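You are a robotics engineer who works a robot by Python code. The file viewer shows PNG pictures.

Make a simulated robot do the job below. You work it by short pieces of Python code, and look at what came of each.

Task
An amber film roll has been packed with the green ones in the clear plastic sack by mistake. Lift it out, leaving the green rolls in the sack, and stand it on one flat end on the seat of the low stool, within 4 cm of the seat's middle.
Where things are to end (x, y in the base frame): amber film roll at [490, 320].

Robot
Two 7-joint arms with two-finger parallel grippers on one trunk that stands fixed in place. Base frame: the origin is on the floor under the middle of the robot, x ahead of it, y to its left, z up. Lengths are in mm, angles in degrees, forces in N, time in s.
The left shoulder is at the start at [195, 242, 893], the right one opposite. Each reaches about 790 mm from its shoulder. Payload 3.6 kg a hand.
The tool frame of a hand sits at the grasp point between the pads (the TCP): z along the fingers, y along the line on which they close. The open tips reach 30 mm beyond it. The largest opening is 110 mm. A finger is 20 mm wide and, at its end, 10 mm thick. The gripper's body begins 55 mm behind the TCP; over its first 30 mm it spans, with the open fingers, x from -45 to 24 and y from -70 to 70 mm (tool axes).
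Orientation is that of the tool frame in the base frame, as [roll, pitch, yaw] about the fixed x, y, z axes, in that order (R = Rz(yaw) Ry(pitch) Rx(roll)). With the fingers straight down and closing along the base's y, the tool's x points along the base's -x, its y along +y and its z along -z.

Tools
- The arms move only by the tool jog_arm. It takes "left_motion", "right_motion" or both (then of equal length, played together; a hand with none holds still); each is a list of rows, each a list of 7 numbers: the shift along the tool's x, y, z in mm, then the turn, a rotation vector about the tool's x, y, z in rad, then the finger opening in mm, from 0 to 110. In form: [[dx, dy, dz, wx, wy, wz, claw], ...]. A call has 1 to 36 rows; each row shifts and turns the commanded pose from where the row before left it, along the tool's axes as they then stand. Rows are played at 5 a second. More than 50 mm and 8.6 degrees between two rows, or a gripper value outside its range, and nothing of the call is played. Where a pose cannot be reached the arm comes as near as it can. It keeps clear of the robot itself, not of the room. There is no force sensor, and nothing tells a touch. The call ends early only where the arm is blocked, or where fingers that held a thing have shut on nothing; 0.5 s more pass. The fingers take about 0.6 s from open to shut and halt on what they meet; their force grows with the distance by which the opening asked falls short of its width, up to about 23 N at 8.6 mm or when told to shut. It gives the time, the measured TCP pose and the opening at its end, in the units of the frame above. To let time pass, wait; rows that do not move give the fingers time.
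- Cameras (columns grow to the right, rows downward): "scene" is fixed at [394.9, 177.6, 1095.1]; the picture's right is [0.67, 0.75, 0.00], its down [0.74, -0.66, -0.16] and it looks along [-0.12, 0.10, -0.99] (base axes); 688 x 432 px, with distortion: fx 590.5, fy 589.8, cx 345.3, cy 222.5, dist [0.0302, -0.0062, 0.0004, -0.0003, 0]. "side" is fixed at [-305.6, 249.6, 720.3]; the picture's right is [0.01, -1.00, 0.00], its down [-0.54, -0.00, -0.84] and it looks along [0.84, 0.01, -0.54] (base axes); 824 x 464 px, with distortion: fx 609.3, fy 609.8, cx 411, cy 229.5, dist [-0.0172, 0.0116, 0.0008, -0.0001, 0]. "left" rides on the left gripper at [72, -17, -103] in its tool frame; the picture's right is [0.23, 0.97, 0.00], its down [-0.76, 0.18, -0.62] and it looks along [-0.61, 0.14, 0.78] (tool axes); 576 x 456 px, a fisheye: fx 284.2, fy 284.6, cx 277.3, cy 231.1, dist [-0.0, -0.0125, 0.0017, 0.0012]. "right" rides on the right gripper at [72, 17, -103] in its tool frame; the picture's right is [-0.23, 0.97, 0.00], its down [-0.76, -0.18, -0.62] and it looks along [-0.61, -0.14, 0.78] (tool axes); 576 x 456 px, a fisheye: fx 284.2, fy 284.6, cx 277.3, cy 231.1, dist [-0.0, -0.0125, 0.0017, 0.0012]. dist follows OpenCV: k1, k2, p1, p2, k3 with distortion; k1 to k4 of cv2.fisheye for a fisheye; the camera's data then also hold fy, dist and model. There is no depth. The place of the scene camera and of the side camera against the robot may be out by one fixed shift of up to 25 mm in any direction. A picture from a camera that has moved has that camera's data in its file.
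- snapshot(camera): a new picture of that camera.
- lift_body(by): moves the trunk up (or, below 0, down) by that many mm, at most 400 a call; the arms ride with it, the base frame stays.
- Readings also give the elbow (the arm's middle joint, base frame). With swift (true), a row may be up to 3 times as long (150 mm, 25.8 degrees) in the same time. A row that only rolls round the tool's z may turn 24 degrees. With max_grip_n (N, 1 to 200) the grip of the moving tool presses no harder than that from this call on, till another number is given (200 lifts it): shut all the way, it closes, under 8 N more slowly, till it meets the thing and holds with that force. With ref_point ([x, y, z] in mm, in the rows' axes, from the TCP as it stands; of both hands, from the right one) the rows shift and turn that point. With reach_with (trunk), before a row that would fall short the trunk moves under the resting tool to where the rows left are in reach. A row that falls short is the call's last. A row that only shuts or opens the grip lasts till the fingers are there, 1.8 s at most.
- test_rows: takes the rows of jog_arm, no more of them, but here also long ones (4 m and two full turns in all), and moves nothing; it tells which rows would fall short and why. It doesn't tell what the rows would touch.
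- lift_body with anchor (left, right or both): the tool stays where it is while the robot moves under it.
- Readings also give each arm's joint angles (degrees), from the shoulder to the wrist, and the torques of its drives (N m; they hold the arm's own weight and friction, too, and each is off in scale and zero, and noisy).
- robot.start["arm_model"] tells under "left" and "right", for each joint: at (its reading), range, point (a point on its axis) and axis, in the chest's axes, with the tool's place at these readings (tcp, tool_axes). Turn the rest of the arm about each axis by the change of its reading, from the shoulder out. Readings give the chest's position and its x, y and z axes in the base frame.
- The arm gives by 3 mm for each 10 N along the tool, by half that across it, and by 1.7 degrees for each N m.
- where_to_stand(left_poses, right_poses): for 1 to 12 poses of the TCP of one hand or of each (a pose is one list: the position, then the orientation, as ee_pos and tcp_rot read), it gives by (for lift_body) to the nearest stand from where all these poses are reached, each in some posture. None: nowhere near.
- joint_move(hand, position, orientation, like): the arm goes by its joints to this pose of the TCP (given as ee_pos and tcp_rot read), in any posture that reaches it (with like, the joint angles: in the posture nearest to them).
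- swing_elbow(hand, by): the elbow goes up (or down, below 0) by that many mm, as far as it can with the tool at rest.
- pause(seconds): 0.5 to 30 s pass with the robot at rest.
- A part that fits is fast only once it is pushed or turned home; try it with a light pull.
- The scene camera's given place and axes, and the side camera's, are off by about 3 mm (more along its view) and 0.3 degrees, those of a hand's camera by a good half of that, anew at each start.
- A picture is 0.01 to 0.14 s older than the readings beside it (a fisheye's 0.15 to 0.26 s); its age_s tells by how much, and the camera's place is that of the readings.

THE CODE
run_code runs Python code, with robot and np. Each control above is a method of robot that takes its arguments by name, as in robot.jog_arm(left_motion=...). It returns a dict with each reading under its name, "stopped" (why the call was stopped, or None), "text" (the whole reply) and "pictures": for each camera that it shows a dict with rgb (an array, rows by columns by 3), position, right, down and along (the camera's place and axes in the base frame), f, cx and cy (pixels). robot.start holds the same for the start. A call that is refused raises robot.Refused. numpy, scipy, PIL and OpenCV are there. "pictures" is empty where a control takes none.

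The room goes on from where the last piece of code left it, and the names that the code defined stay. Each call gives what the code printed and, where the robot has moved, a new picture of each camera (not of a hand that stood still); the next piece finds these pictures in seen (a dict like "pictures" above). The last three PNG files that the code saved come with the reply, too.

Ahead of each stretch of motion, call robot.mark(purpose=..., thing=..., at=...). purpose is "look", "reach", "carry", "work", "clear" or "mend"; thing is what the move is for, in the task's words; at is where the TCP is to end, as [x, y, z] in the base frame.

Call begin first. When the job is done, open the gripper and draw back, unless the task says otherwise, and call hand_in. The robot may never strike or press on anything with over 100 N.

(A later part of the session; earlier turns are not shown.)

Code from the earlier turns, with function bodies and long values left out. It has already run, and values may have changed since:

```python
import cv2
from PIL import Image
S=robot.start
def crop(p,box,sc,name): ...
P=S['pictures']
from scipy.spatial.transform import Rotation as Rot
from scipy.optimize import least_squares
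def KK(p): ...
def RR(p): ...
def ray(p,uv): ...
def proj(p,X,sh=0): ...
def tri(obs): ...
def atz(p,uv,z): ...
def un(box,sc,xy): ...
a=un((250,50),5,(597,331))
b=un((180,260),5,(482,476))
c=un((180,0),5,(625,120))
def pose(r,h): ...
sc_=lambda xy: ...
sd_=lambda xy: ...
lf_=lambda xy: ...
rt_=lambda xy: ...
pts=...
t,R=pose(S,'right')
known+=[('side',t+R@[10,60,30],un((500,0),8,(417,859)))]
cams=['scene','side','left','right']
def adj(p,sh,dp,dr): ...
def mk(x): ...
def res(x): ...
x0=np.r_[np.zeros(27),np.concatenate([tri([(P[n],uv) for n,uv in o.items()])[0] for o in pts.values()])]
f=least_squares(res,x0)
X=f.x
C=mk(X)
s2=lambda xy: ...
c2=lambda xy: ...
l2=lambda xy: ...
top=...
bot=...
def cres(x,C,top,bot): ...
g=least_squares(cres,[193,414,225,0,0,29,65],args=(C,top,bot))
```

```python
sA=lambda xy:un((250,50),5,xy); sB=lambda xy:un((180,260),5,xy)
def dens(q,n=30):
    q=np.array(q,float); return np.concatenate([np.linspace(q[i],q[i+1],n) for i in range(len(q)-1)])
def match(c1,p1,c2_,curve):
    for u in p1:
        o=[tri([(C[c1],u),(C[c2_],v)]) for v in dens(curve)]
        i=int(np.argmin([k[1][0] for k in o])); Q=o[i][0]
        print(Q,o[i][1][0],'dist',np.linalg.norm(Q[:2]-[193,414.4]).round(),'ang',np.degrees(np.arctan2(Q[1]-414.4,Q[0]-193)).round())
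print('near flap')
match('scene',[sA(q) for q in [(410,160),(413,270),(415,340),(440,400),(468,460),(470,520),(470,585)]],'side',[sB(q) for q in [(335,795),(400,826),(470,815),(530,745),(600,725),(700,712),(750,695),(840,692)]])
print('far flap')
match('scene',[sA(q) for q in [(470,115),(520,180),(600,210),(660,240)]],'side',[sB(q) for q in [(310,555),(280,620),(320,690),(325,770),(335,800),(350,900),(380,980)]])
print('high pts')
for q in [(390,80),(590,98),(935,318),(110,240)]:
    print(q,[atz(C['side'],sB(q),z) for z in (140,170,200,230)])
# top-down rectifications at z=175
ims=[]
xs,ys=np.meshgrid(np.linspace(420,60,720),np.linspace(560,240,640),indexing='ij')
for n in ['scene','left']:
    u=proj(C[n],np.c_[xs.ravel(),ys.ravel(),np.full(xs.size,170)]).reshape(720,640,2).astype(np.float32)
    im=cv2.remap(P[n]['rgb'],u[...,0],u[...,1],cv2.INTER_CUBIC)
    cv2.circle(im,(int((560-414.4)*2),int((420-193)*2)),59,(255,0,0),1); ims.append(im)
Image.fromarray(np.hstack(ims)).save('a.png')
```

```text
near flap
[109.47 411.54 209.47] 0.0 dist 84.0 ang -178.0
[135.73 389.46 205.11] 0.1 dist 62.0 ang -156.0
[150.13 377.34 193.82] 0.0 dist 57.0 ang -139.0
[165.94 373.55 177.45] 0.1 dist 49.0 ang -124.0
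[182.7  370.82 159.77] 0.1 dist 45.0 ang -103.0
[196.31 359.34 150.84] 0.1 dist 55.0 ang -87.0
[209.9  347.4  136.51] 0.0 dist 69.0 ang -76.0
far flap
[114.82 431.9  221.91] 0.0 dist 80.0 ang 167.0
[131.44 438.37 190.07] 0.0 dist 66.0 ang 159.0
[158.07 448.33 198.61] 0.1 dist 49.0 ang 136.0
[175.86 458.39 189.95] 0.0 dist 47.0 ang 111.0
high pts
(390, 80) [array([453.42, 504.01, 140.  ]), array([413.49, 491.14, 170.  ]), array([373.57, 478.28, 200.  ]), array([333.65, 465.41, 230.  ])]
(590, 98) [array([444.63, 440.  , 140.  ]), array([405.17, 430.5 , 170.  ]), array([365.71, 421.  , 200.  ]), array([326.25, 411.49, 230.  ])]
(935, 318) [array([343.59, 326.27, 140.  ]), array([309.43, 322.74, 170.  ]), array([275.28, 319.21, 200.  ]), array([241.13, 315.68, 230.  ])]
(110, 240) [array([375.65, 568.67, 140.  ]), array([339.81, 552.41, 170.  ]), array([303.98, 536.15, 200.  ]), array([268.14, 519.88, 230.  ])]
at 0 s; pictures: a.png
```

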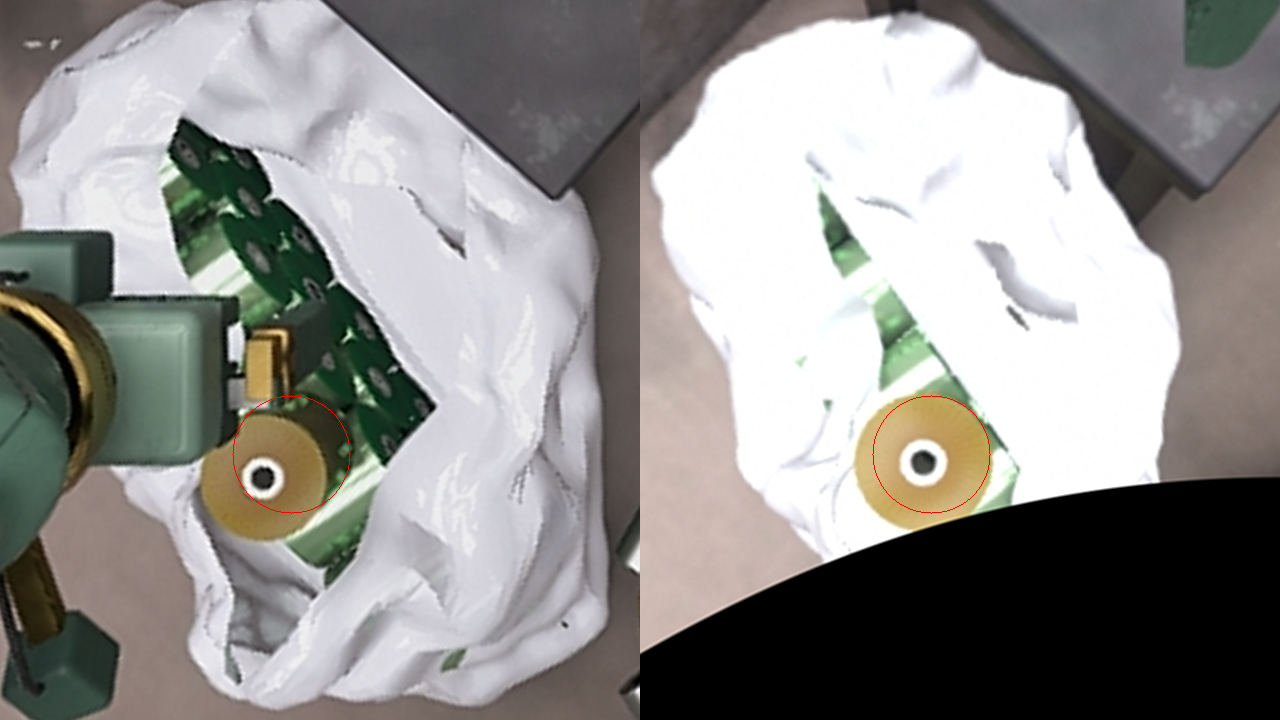

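```python
from scipy.spatial.transform import Slerp
from scipy.special import comb
def Rd(yaw): return Rot.from_euler('xyz',[180,0,yaw],degrees=True).as_matrix()
def bez(cp,n=400):
    cp=np.array(cp,float);k=len(cp)-1;s=np.linspace(0,1,n)[:,None]
    return sum(comb(k,i)*s**i*(1-s)**(k-i)*cp[i] for i in range(k+1))
def path(cp,R0,R1,w0,w1,n):
    B=bez(cp);L=np.r_[0,np.cumsum(np.linalg.norm(np.diff(B,axis=0),axis=1))]
    u=np.linspace(0,1,n+1)[1:]; s=.5-.5*np.cos(np.pi*u)
    sl=Slerp([0,1],Rot.from_matrix([R0,R1]))
    return [(np.array([np.interp(q*L[-1],L,B[:,j]) for j in range(3)]),sl(q).as_matrix(),w0+(w1-w0)*q) for q in s]
def rows(t,R,ps):
    out=[]
    for t1,R1,w in ps:
        out.append([float(v) for v in np.r_[R.T@(t1-t),Rot.from_matrix(R.T@R1).as_rotvec(),w]]);t,R=t1,R1
    return out
t,R=pose(S,'left'); RG=Rd(150)
hov=np.array([193.1,414.4,280])
p1=path([t,[200,414,400],[193.1,414.4,350],hov],R,RG,110,84,9)
allp=p1+[(np.array(q,float),RG,84) for q in ([193,414,214],[193,414,310],[340,370,320],[490,319,300],[490,319,237],[490,319,370])]
r=robot.test_rows(left_motion=rows(t,R,allp)); print(r['text'])
print(np.array(rows(t,R,p1)))
match('left',[l2(q) for q in [(825,0),(838,60),(800,130),(750,230),(680,280),(650,350)]],'side',[sB(q) for q in [(310,555),(280,620),(320,690),(325,770),(335,800)]])
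match('left',[l2(q) for q in [(750,230),(680,280),(650,350)]],'side',[sB(q) for q in [(350,548),(310,555),(335,580),(350,625),(380,650),(380,680),(335,715)]])
```

```text
every row is in reach
[[  5.62   0.34   1.9   -0.    -0.     0.02 109.22]
 [ 15.94   0.72   6.18   0.    -0.     0.05 106.96]
 [ 23.28  -0.    12.01  -0.    -0.     0.07 103.5 ]
 [ 24.7   -1.73  20.36   0.    -0.     0.09  99.26]
 [ 17.66  -2.76  28.97  -0.    -0.     0.09  94.74]
 [  7.6   -1.91  31.11  -0.    -0.     0.09  90.5 ]
 [  2.06  -0.71  26.12   0.    -0.     0.07  87.04]
 [  0.33  -0.14  17.11   0.    -0.     0.05  84.78]
 [  0.02  -0.01   5.94   0.    -0.     0.02  84.  ]]
[155.94 444.32 233.74] 0.0 dist 48.0 ang 141.0
[164.07 454.61 210.86] 0.0 dist 50.0 ang 126.0
[179.08 457.39 177.04] 0.0 dist 45.0 ang 108.0
[205.16 467.06 102.09] 1.4 dist 54.0 ang 77.0
[223.86 464.12  82.42] 11.4 dist 59.0 ang 58.0
[248.84 469.29  53.45] 16.0 dist 78.0 ang 45.0
[207.12 455.54 160.59] 0.0 dist 43.0 ang 71.0
[224.36 451.13 135.47] 5.5 dist 48.0 ang 50.0
[246.47 455.25 112.32] 9.4 dist 67.0 ang 37.0
at 0 s; pictures: scene, side
```

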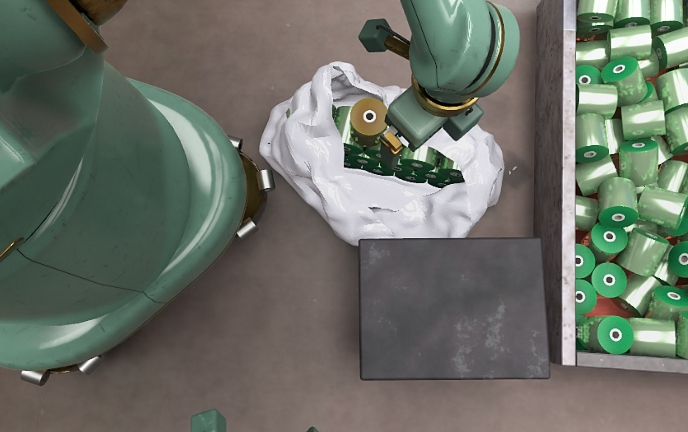

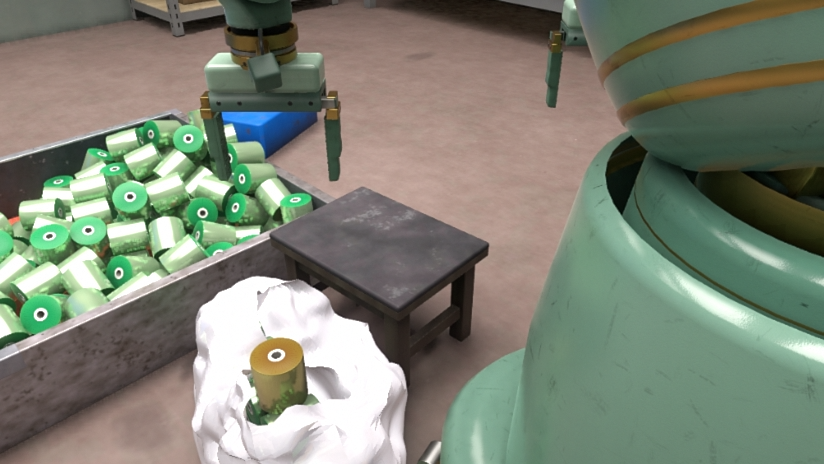

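```python
robot.mark(purpose="reach",thing="amber film roll",at=[193,414,214])
r=robot.jog_arm(left_motion=rows(t,R,p1)); print(r['text'])
```

```text
t: 2.3
left_ee_pos: [193.3, 415.0, 280.7]
left_tcp_rot: [-179.9, -0.2, 150.0]
left_width: 84.0
left_joint angles: [-20.0, 36.5, -4.2, 93.5, 42.6, -47.8, -9.3]
left_joint torques: [-4.77, 4.65, 2.53, 2.73, -0.02, -0.11, 0.04]
left_elbow: [20.3, 421.5, 709.1]
right_ee_pos: [468.4, 19.9, 445.7]
right_tcp_rot: [-179.9, -0.1, 180.0]
right_width: 110.0
right_joint angles: [107.9, -1.6, -127.8, 93.1, -124.1, 63.6, -93.0]
right_joint torques: [10.87, 0.07, 5.55, 0.81, 0.05, 0.14, 0.06]
right_elbow: [499.1, -212.2, 812.8]
left joints allow a turn about the tool's z of: [290.0, -150.0]
trunk travel left (down, up): [-16.0, 747.0]
chest position: [178.9, -0.8, 902.6]
chest axes: [[0.8682, -0.0001, -0.4962], [0.0, 1.0, -0.0002], [0.4962, 0.0002, 0.8682]]
at 2 s; pictures: scene, left, side
```

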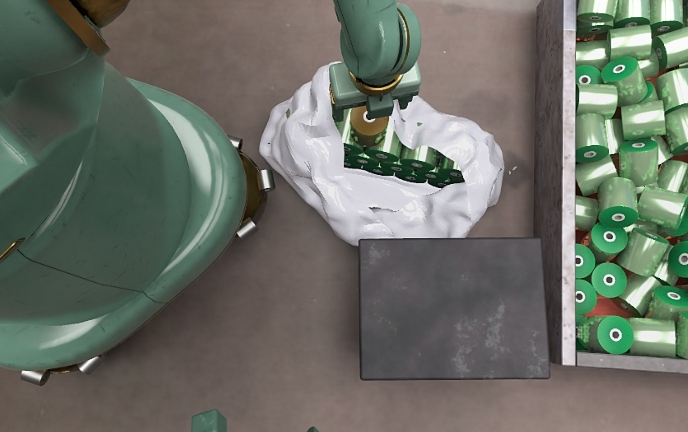

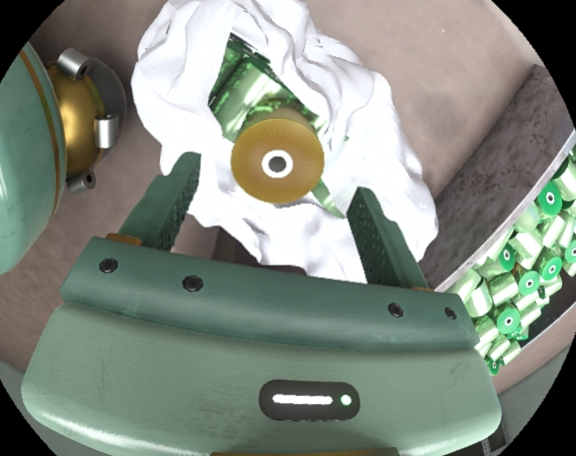

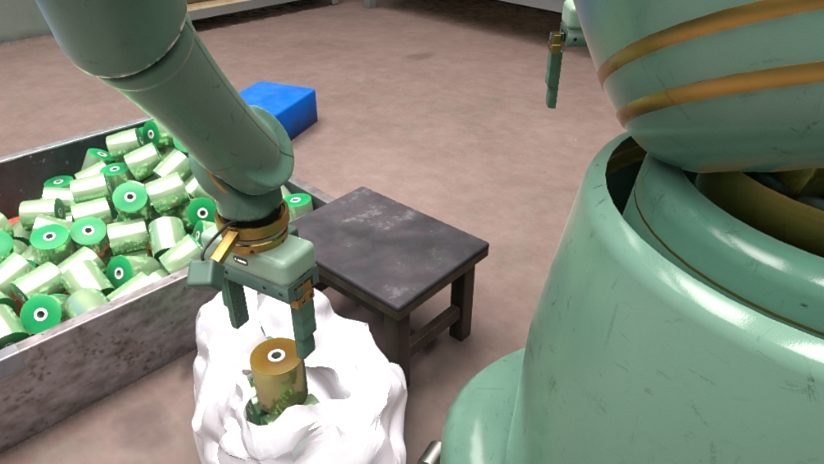

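```python
H=dict(seen); L1=H['left']
print(proj(L1,[193.1,414.4,224.3]), atz(L1,(277,163.3),224.3))
print(tri([(L1,(277,163.3)),(P['left'],c)]))
print(tri([(L1,(277,163.3)),(P['left'],c),(C['side'],b),(C['scene'],a)]))
crop(L1,(170,60,390,260),5,'a.png')
crop(H['side'],(180,240,400,440),5,'b.png')
t1,R1=pose(r,'left')
for y in (47,-47): print(proj(C['side'],t1+R1@[10,y,30]))
```

```text
[277.8  165.92] [191.23 414.45 224.3 ]
(array([192.59, 413.96, 221.14]), [np.float64(0.1), np.float64(0.1)])
(array([192.6 , 414.21, 224.17]), [np.float64(1.2), np.float64(0.6), np.float64(0.9), np.float64(0.4)])
[234.78 328.22]
[300.42 358.54]
at 2 s; pictures: a.png, b.png
```

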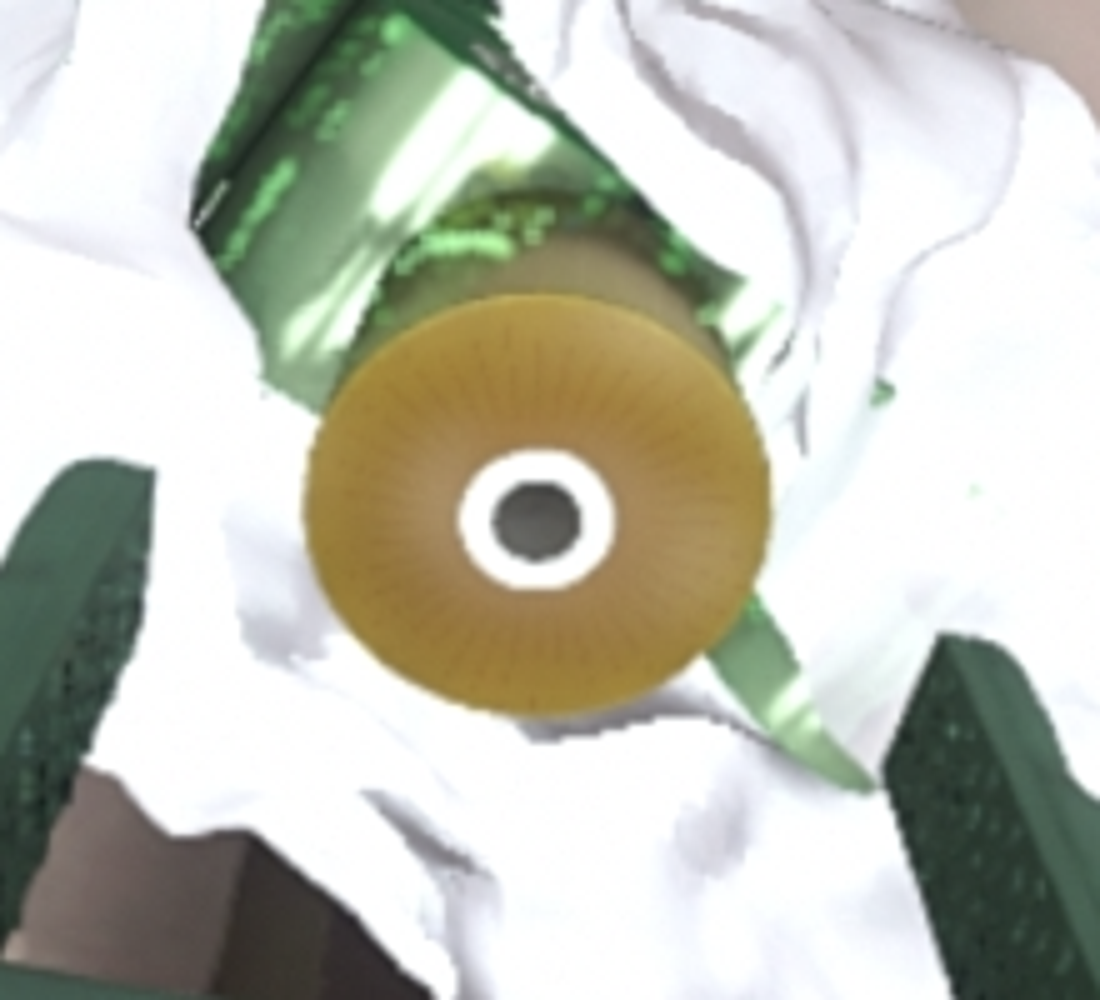

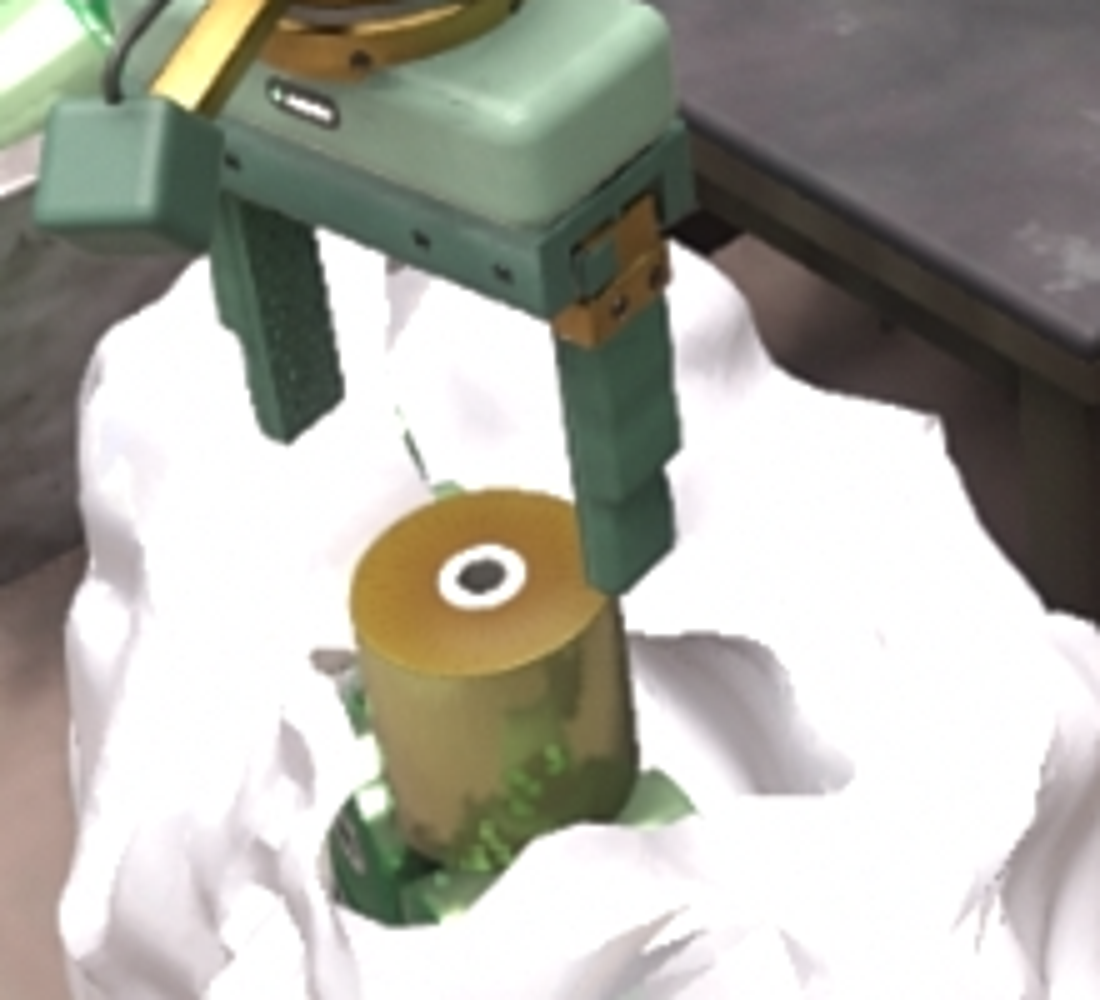

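```python
G=np.array([192.5,414.1,213.0])
p2=path([hov,G],RG,RG,84,84,5)
rw=rows(hov,RG,p2)+[[0,0,0,0,0,0,0]]
r=robot.jog_arm(left_motion=rw); print(r['text']); rg=r
```

```text
t: 4.7
left_ee_pos: [192.1, 415.2, 215.2]
left_tcp_rot: [180.0, -0.1, 150.0]
left_width: 59.5
left_joint angles: [-7.2, 32.1, -12.0, 73.1, 42.3, -37.8, -18.6]
left_joint torques: [-3.15, 5.82, 1.93, 1.71, 0.07, 0.05, 0.0]
left_elbow: [59.4, 400.1, 663.6]
right_ee_pos: [468.2, 19.9, 446.1]
right_tcp_rot: [-179.9, -0.1, 180.0]
right_width: 110.0
right_joint angles: [107.9, -1.6, -127.8, 93.1, -124.1, 63.6, -93.0]
right_joint torques: [10.47, -0.39, 4.92, 0.59, 0.05, 0.06, 0.03]
right_elbow: [497.3, -210.5, 814.4]
left joints allow a turn about the tool's z of: [300.0, -170.0]
trunk travel left (down, up): [-16.0, 747.0]
chest position: [178.5, -0.9, 902.8]
chest axes: [[0.8685, 0.0, -0.4956], [0.0, 1.0, -0.0001], [0.4956, 0.0001, 0.8685]]
at 5 s; pictures: scene, left, side
```

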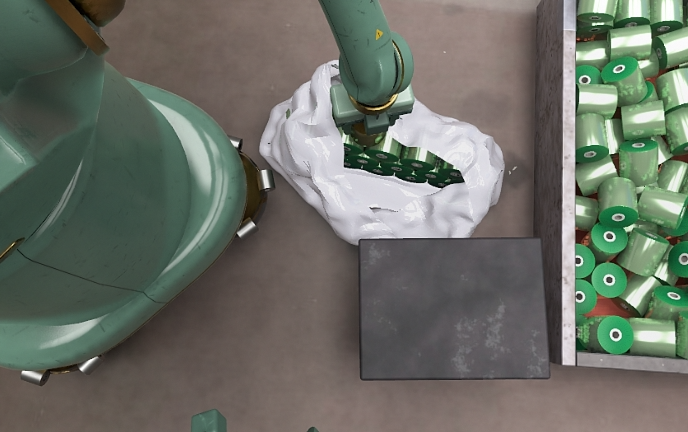

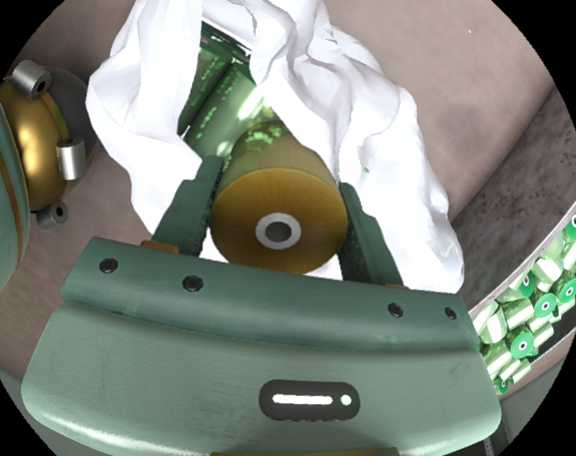

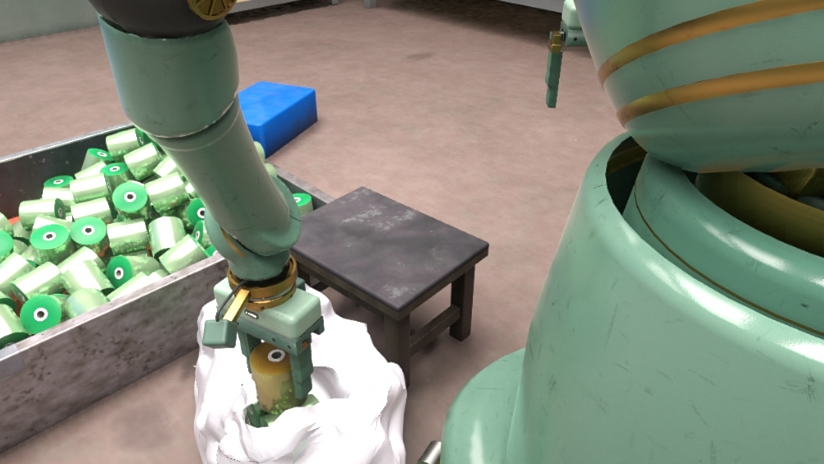

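```python
Gp=dict(seen)
def gam(p,box,sc,g=3):
    im=Image.fromarray(p['rgb']).crop(box); im=im.resize((im.width*sc,im.height*sc),Image.BICUBIC)
    x=np.array(im)/255.; return ((.5*x**.7+.5*x**8)*255).astype(np.uint8)
Image.fromarray(gam(Gp['left'],(230,60,450,300),5)).save('a.png')
Image.fromarray(np.hstack([gam(q['side'],(180,290,340,464),5) for q in (H,Gp)])).save('b.png')
Image.fromarray(np.hstack([gam(q['scene'],(310,50,510,220),4) for q in (H,Gp)])).save('c.png')
```

```text
at 5 s; pictures: a.png, b.png, c.png
```

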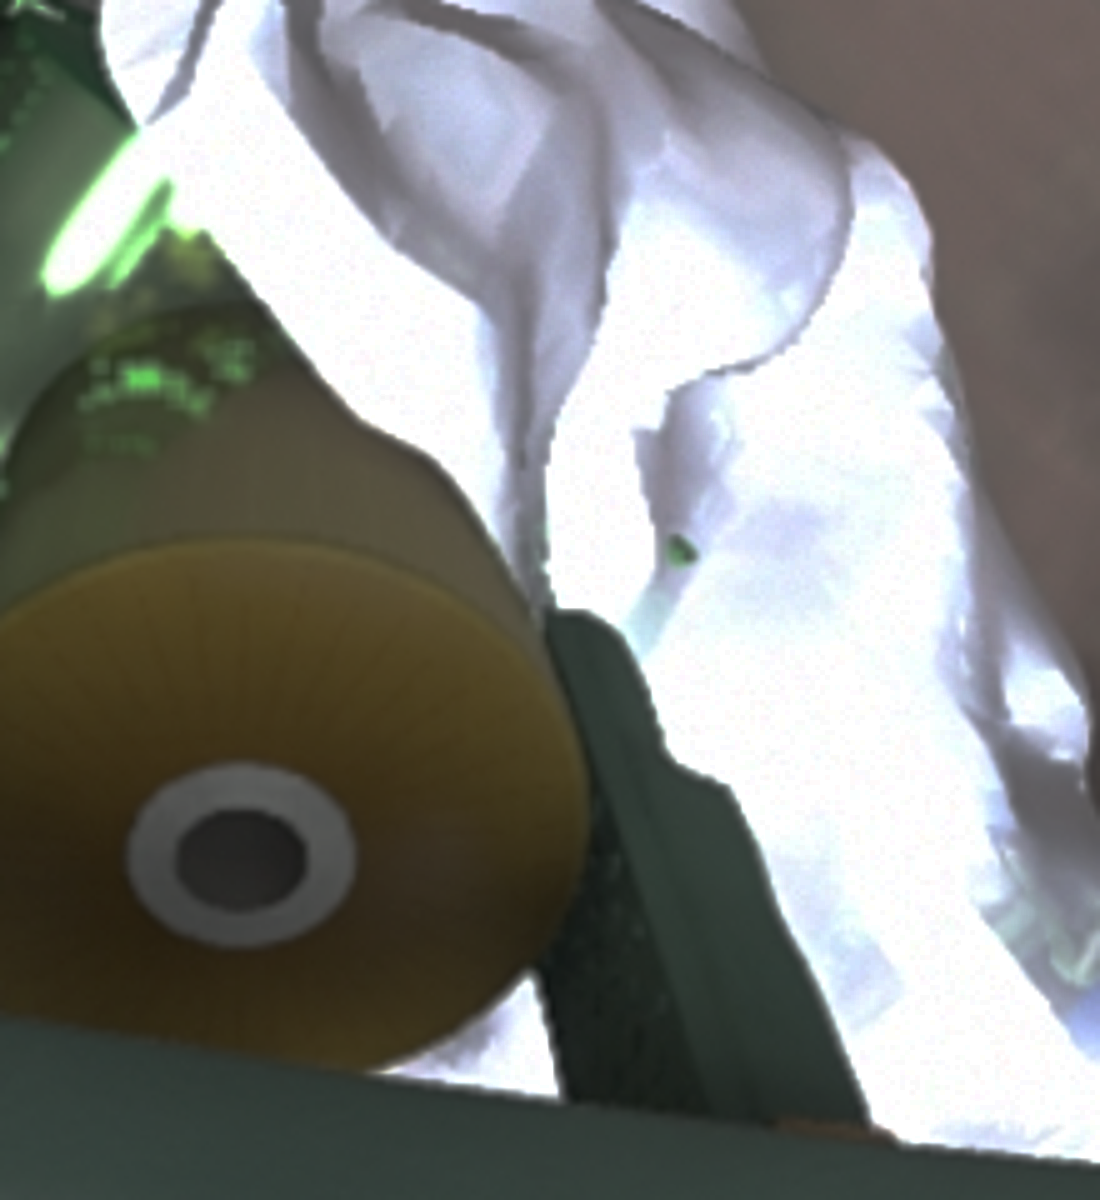

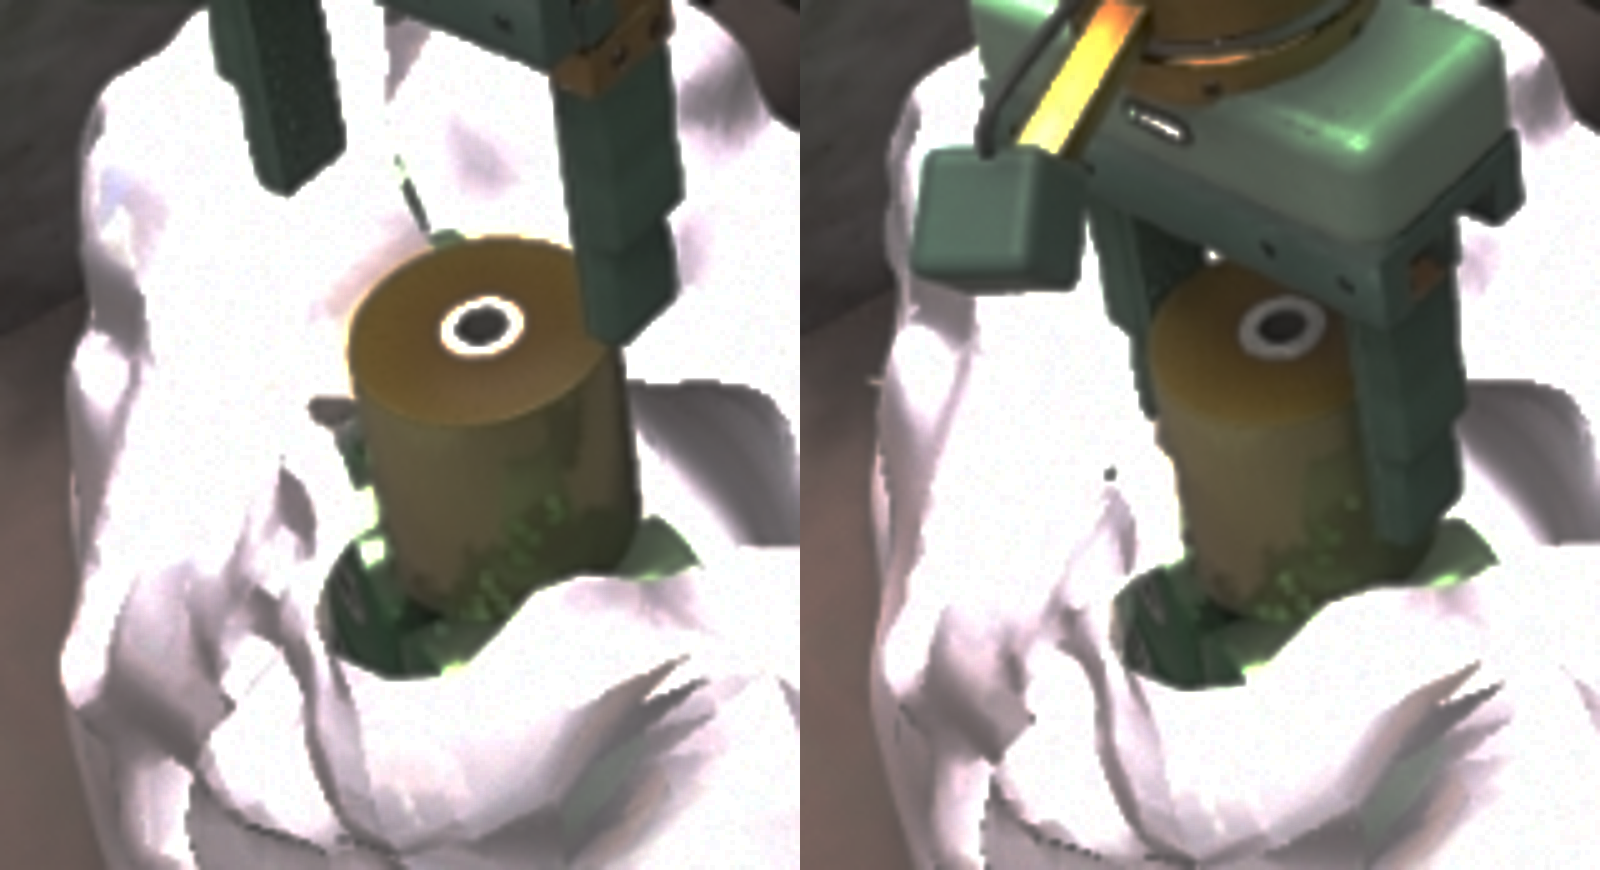

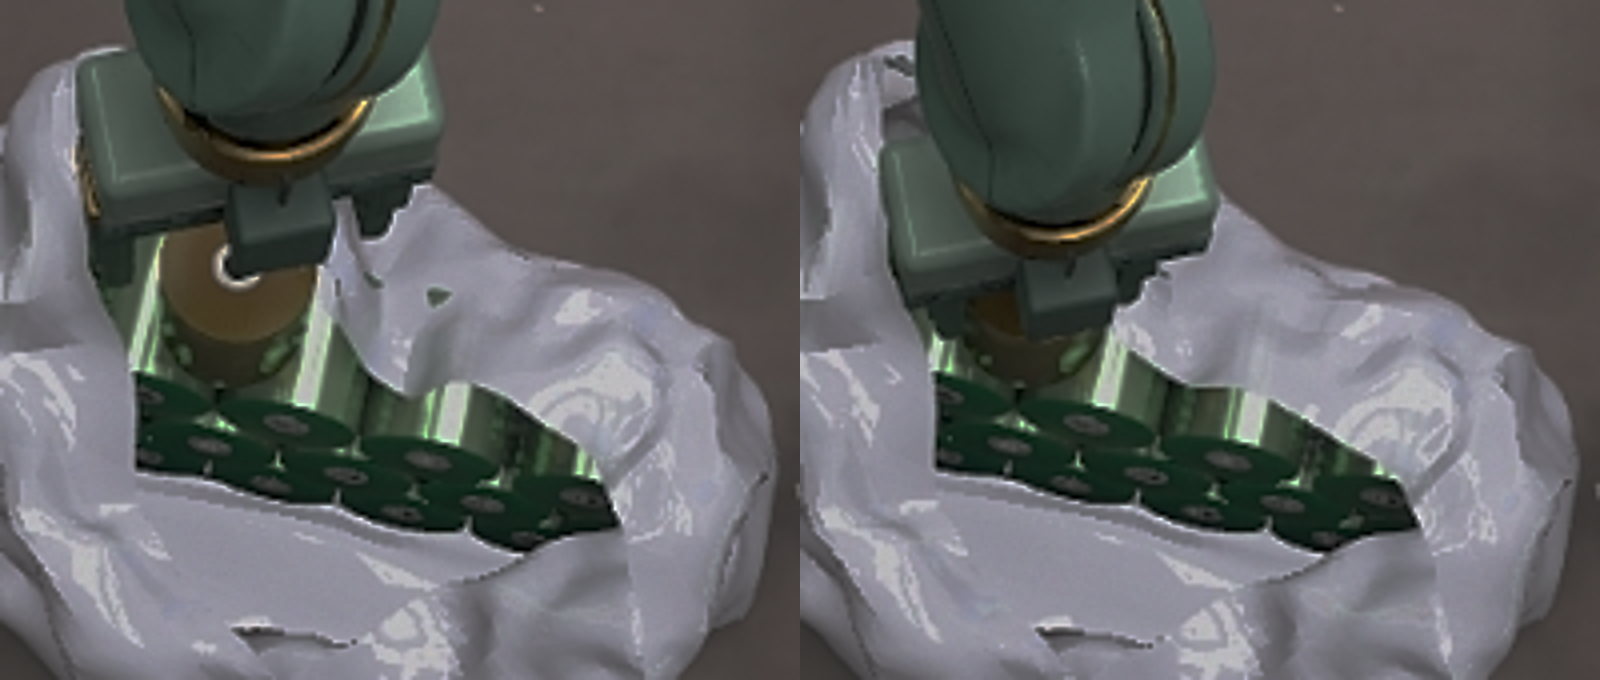

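```python
robot.mark(purpose="carry",thing="amber film roll",at=[490,319,238])
G1=G+[0,0,25]
r=robot.jog_arm(left_motion=rows(G,RG,path([G,G1],RG,RG,0,0,4))); print(r['text'])
Q={n:robot.snapshot(camera=n)['pictures'][n] for n in ['left','side','scene']}
Image.fromarray(gam(Q['left'],(230,60,450,300),5)).save('a.png')
Image.fromarray(np.hstack([gam(q['side'],(180,290,340,464),5) for q in (Gp,Q)])).save('b.png')
Image.fromarray(np.hstack([gam(q['scene'],(310,50,510,220),4) for q in (Gp,Q)])).save('c.png')
```

```text
t: 5.8
left_ee_pos: [191.1, 414.8, 238.8]
left_tcp_rot: [180.0, -0.2, 150.0]
left_width: 59.5
left_joint angles: [-12.1, 33.9, -9.4, 81.3, 41.7, -41.8, -14.2]
left_joint torques: [-3.85, 6.03, 2.11, 2.13, 0.07, 0.05, -0.02]
left_elbow: [42.9, 412.8, 676.3]
right_ee_pos: [468.3, 19.9, 446.1]
right_tcp_rot: [-179.9, -0.1, 180.0]
right_width: 110.0
right_joint angles: [107.9, -1.6, -127.8, 93.1, -124.1, 63.6, -93.0]
right_joint torques: [10.32, -0.55, 4.99, 0.85, 0.06, 0.08, -0.03]
right_elbow: [497.3, -210.5, 814.4]
left joints allow a turn about the tool's z of: [300.0, -150.0]
trunk travel left (down, up): [-16.0, 747.0]
chest position: [178.6, -0.8, 902.8]
chest axes: [[0.8685, -0.0002, -0.4957], [0.0, 1.0, -0.0003], [0.4957, 0.0002, 0.8685]]
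at 6 s; pictures: scene, left, side, a.png, b.png, c.png
```

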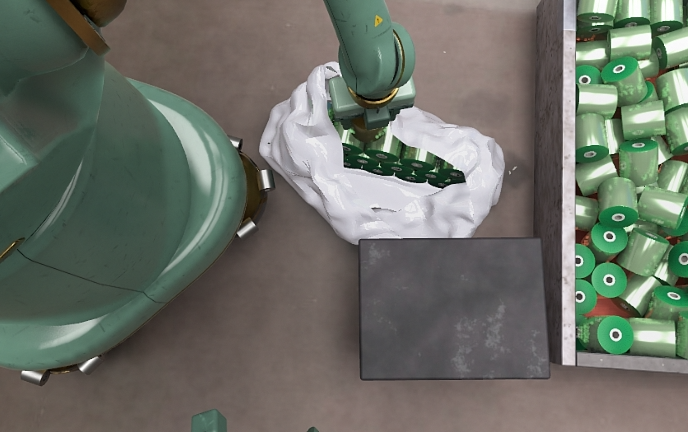

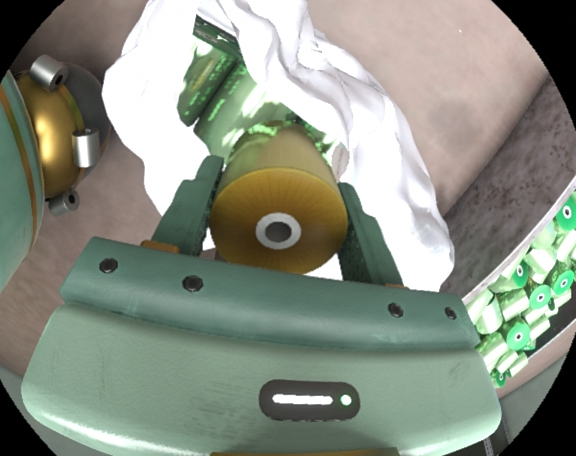

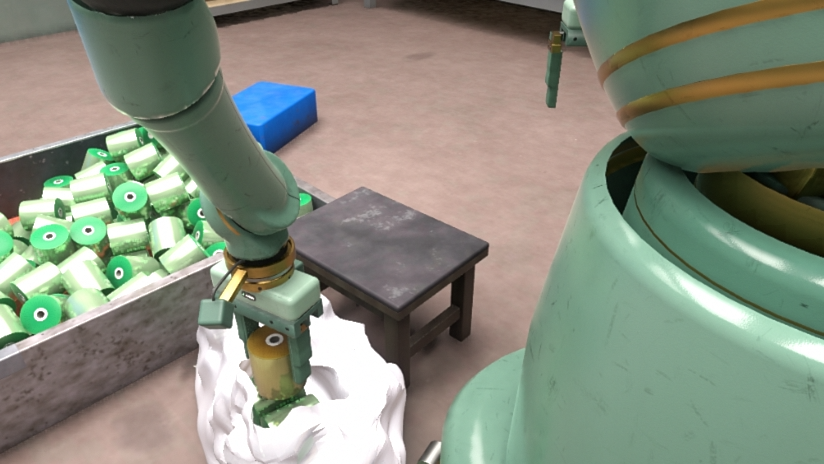

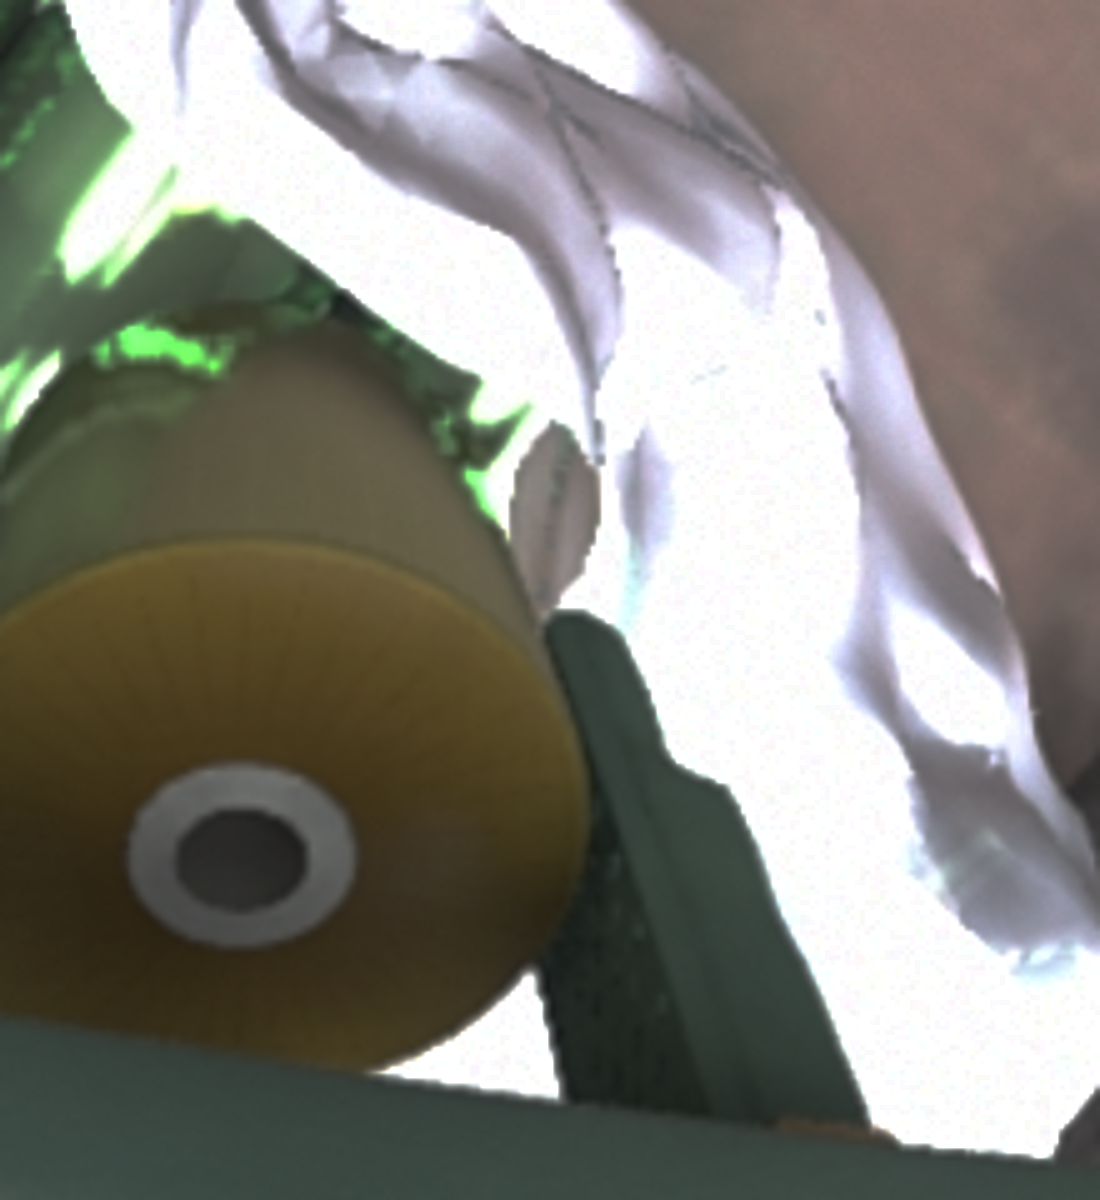

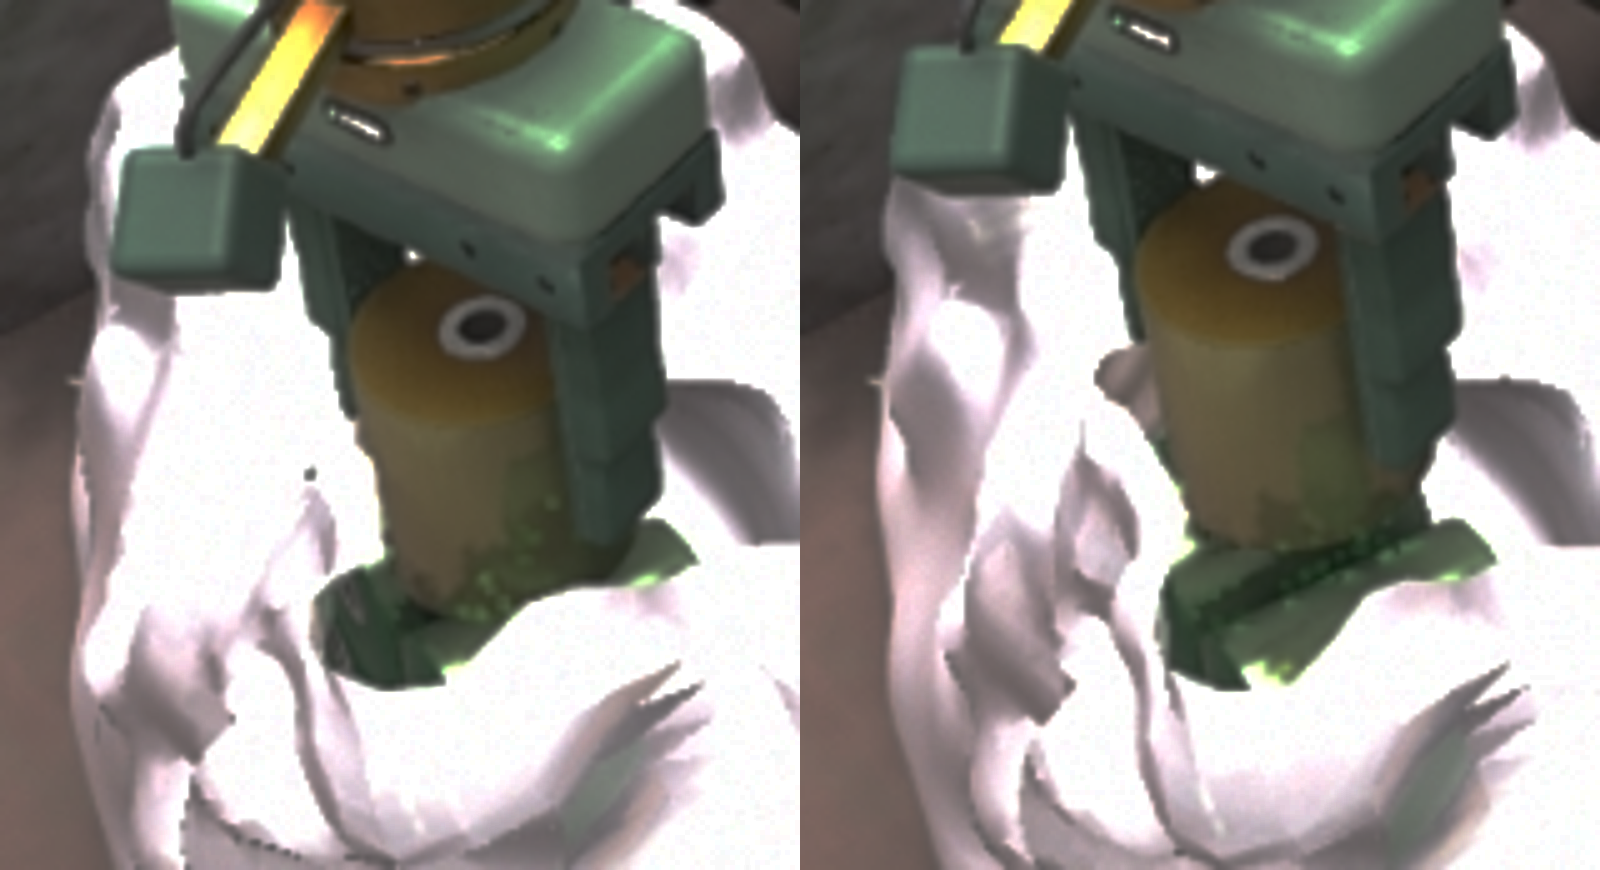

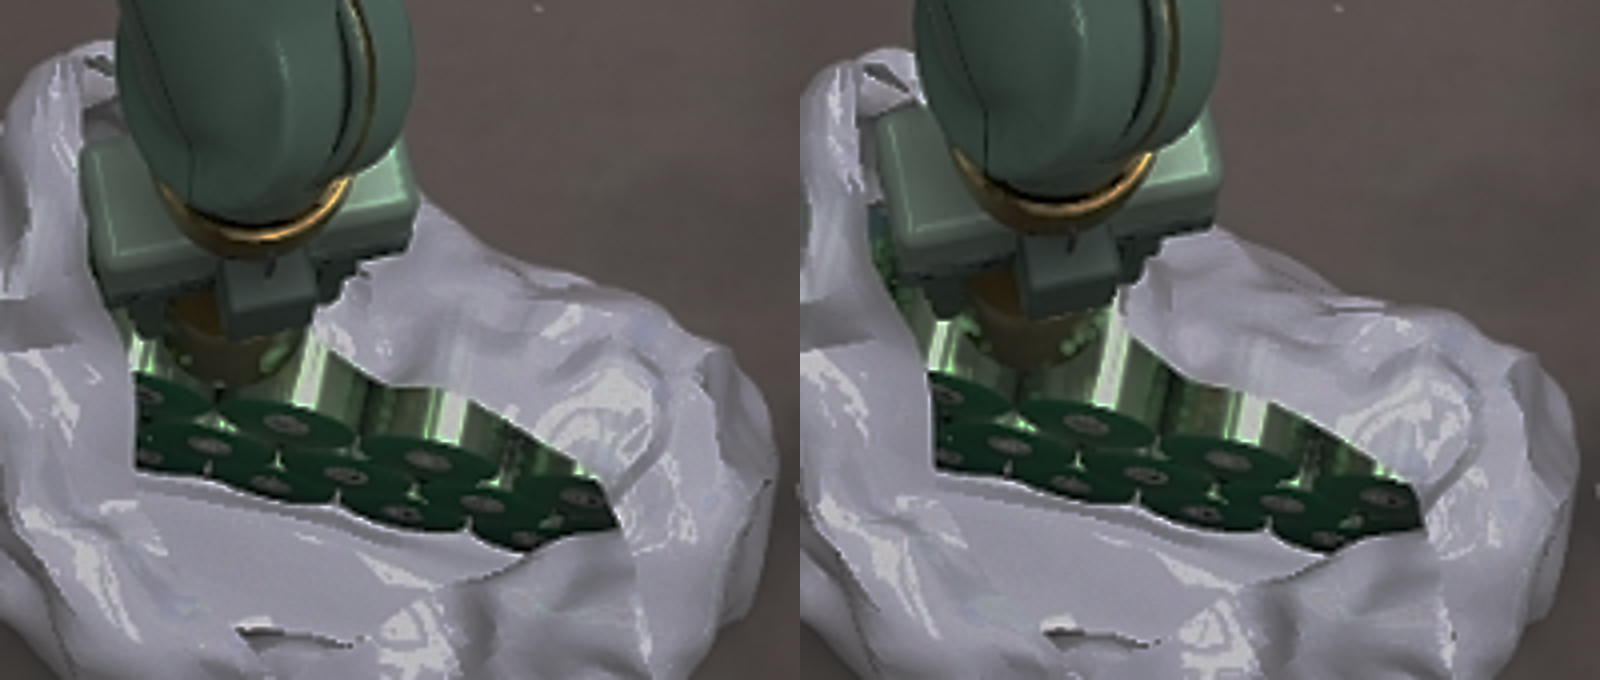

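```python
sH=lambda xy:un((310,50),4,xy)
rimS=[sH(q) for q in [(335,200),(330,260),(335,320),(360,365),(405,395),(440,385),(475,383),(520,410)]]
rimL=[l2(q) for q in [(838,60),(800,130),(775,170),(750,230),(680,280),(650,350),(648,430),(690,505),(700,560),(690,670)]]
match('scene',rimS,'left',rimL)
ims=[]
xs,ys=np.meshgrid(np.linspace(300,100,600),np.linspace(514,314,600),indexing='ij')
for cam,im0 in [(C['scene'],H['scene']['rgb']),(P['left'],P['left']['rgb']),(H['left'],H['left']['rgb'])]:
    u=proj(cam,np.c_[xs.ravel(),ys.ravel(),np.full(xs.size,182)]).reshape(600,600,2).astype(np.float32)
    im=cv2.remap(im0,u[...,0],u[...,1],cv2.INTER_CUBIC); x=im/255.; im=((.5*x**.7+.5*x**8)*255).astype(np.uint8)
    px=lambda q:(int((514-q[1])*3),int((300-q[0])*3))
    cv2.circle(im,px(G),89,(255,0,0),1)
    for yaw,col in((150,(255,0,0)),(115,(0,0,255))):
        for s in(1,-1):
            cv2.polylines(im,[np.array([px(G+Rd(yaw)@[i,s*j,0]) for i,j in[(10,39),(10,49),(-10,49),(-10,39)]])],True,col,1)
    ims.append(im)
Image.fromarray(np.hstack(ims)).save('a.png')
```

```text
[231.81 412.96 371.16] 0.0 dist 39.0 ang -2.0
[226.48 425.5  279.67] 0.0 dist 35.0 ang 18.0
[203.47 472.78  60.95] 0.0 dist 59.0 ang 80.0
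[242.46 440.32 158.98] 0.0 dist 56.0 ang 28.0
[264.33 444.29 162.74] 0.1 dist 77.0 ang 23.0
[273.65 451.51 184.63] 0.1 dist 89.0 ang 25.0
[284.07 457.44 200.18] 0.1 dist 101.0 ang 25.0
[303.82 462.27 202.78] 0.1 dist 121.0 ang 23.0
at 6 s; pictures: a.png
```

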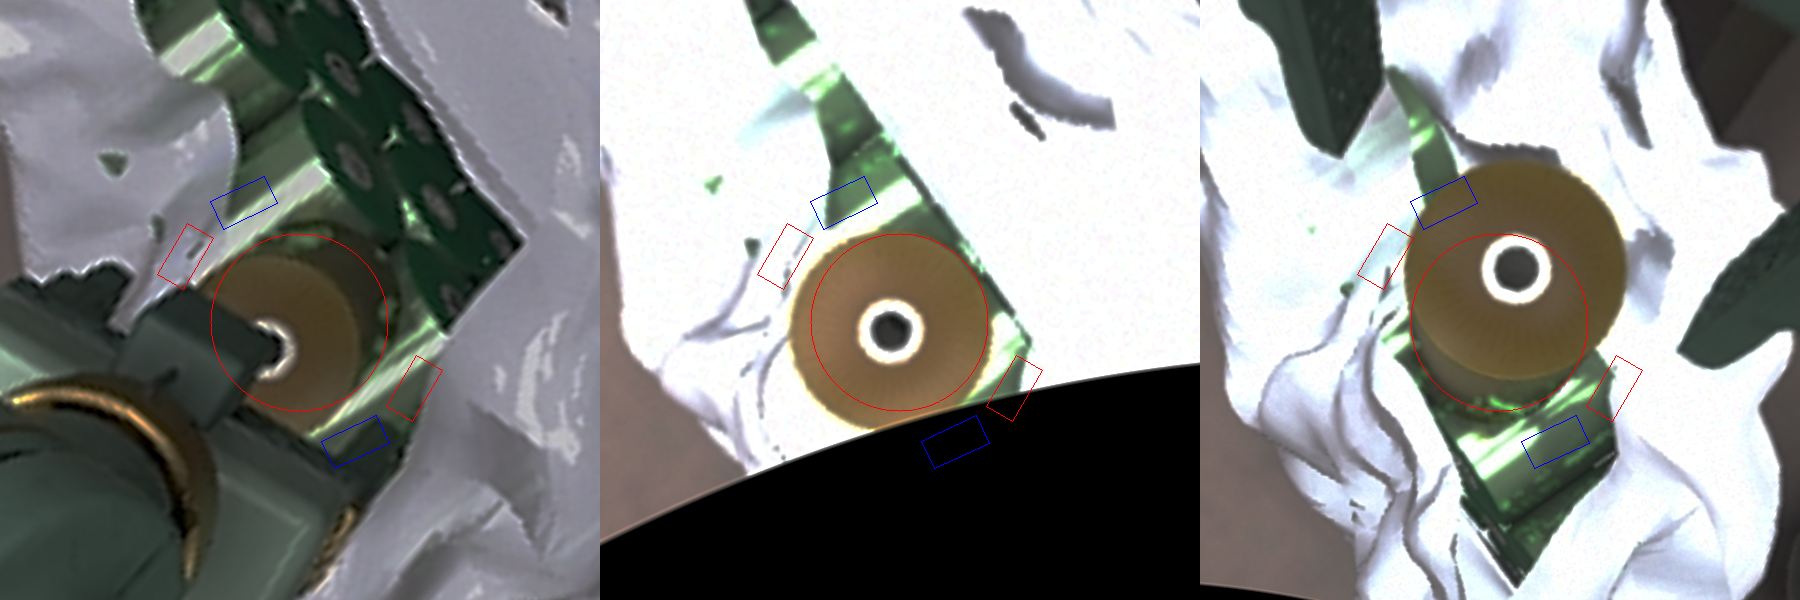

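```python
robot.mark(purpose="mend",thing="amber film roll",at=[192,414,222])
G2=G+[0,0,0.7]
r=robot.jog_arm(left_motion=rows(G1,RG,path([G1,G2],RG,RG,0,0,5))+[[0,0,0,0,0,0,0],[0,0,0,0,0,0,82]]); print(r['text'])
Q2={n:robot.snapshot(camera=n)['pictures'][n] for n in ['left','side','scene']}
Image.fromarray(gam(Q2['left'],(170,40,450,300),4)).save('a.png')
Image.fromarray(np.hstack([gam(q['side'],(180,290,340,464),5) for q in (Gp,Q2)])).save('b.png')
```

```text
t: 7.7
left_ee_pos: [191.0, 414.8, 214.1]
left_tcp_rot: [-179.9, -0.2, 150.0]
left_width: 81.5
left_joint angles: [-7.1, 32.3, -12.5, 73.0, 42.4, -37.6, -18.3]
left_joint torques: [-3.26, 6.28, 1.76, 1.91, 0.09, -0.06, 0.01]
left_elbow: [58.7, 404.3, 662.4]
right_ee_pos: [468.3, 19.9, 446.1]
right_tcp_rot: [-179.9, -0.1, 180.0]
right_width: 110.0
right_joint angles: [107.9, -1.6, -127.8, 93.1, -124.1, 63.6, -93.0]
right_joint torques: [10.16, -0.44, 5.21, 0.73, 0.14, 0.05, 0.01]
right_elbow: [497.3, -210.5, 814.4]
left joints allow a turn about the tool's z of: [300.0, -170.0]
trunk travel left (down, up): [-16.0, 747.0]
chest position: [178.5, -0.9, 902.8]
chest axes: [[0.8685, -0.0001, -0.4956], [0.0, 1.0, -0.0002], [0.4956, 0.0001, 0.8685]]
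at 8 s; pictures: scene, left, side, a.png, b.png
```

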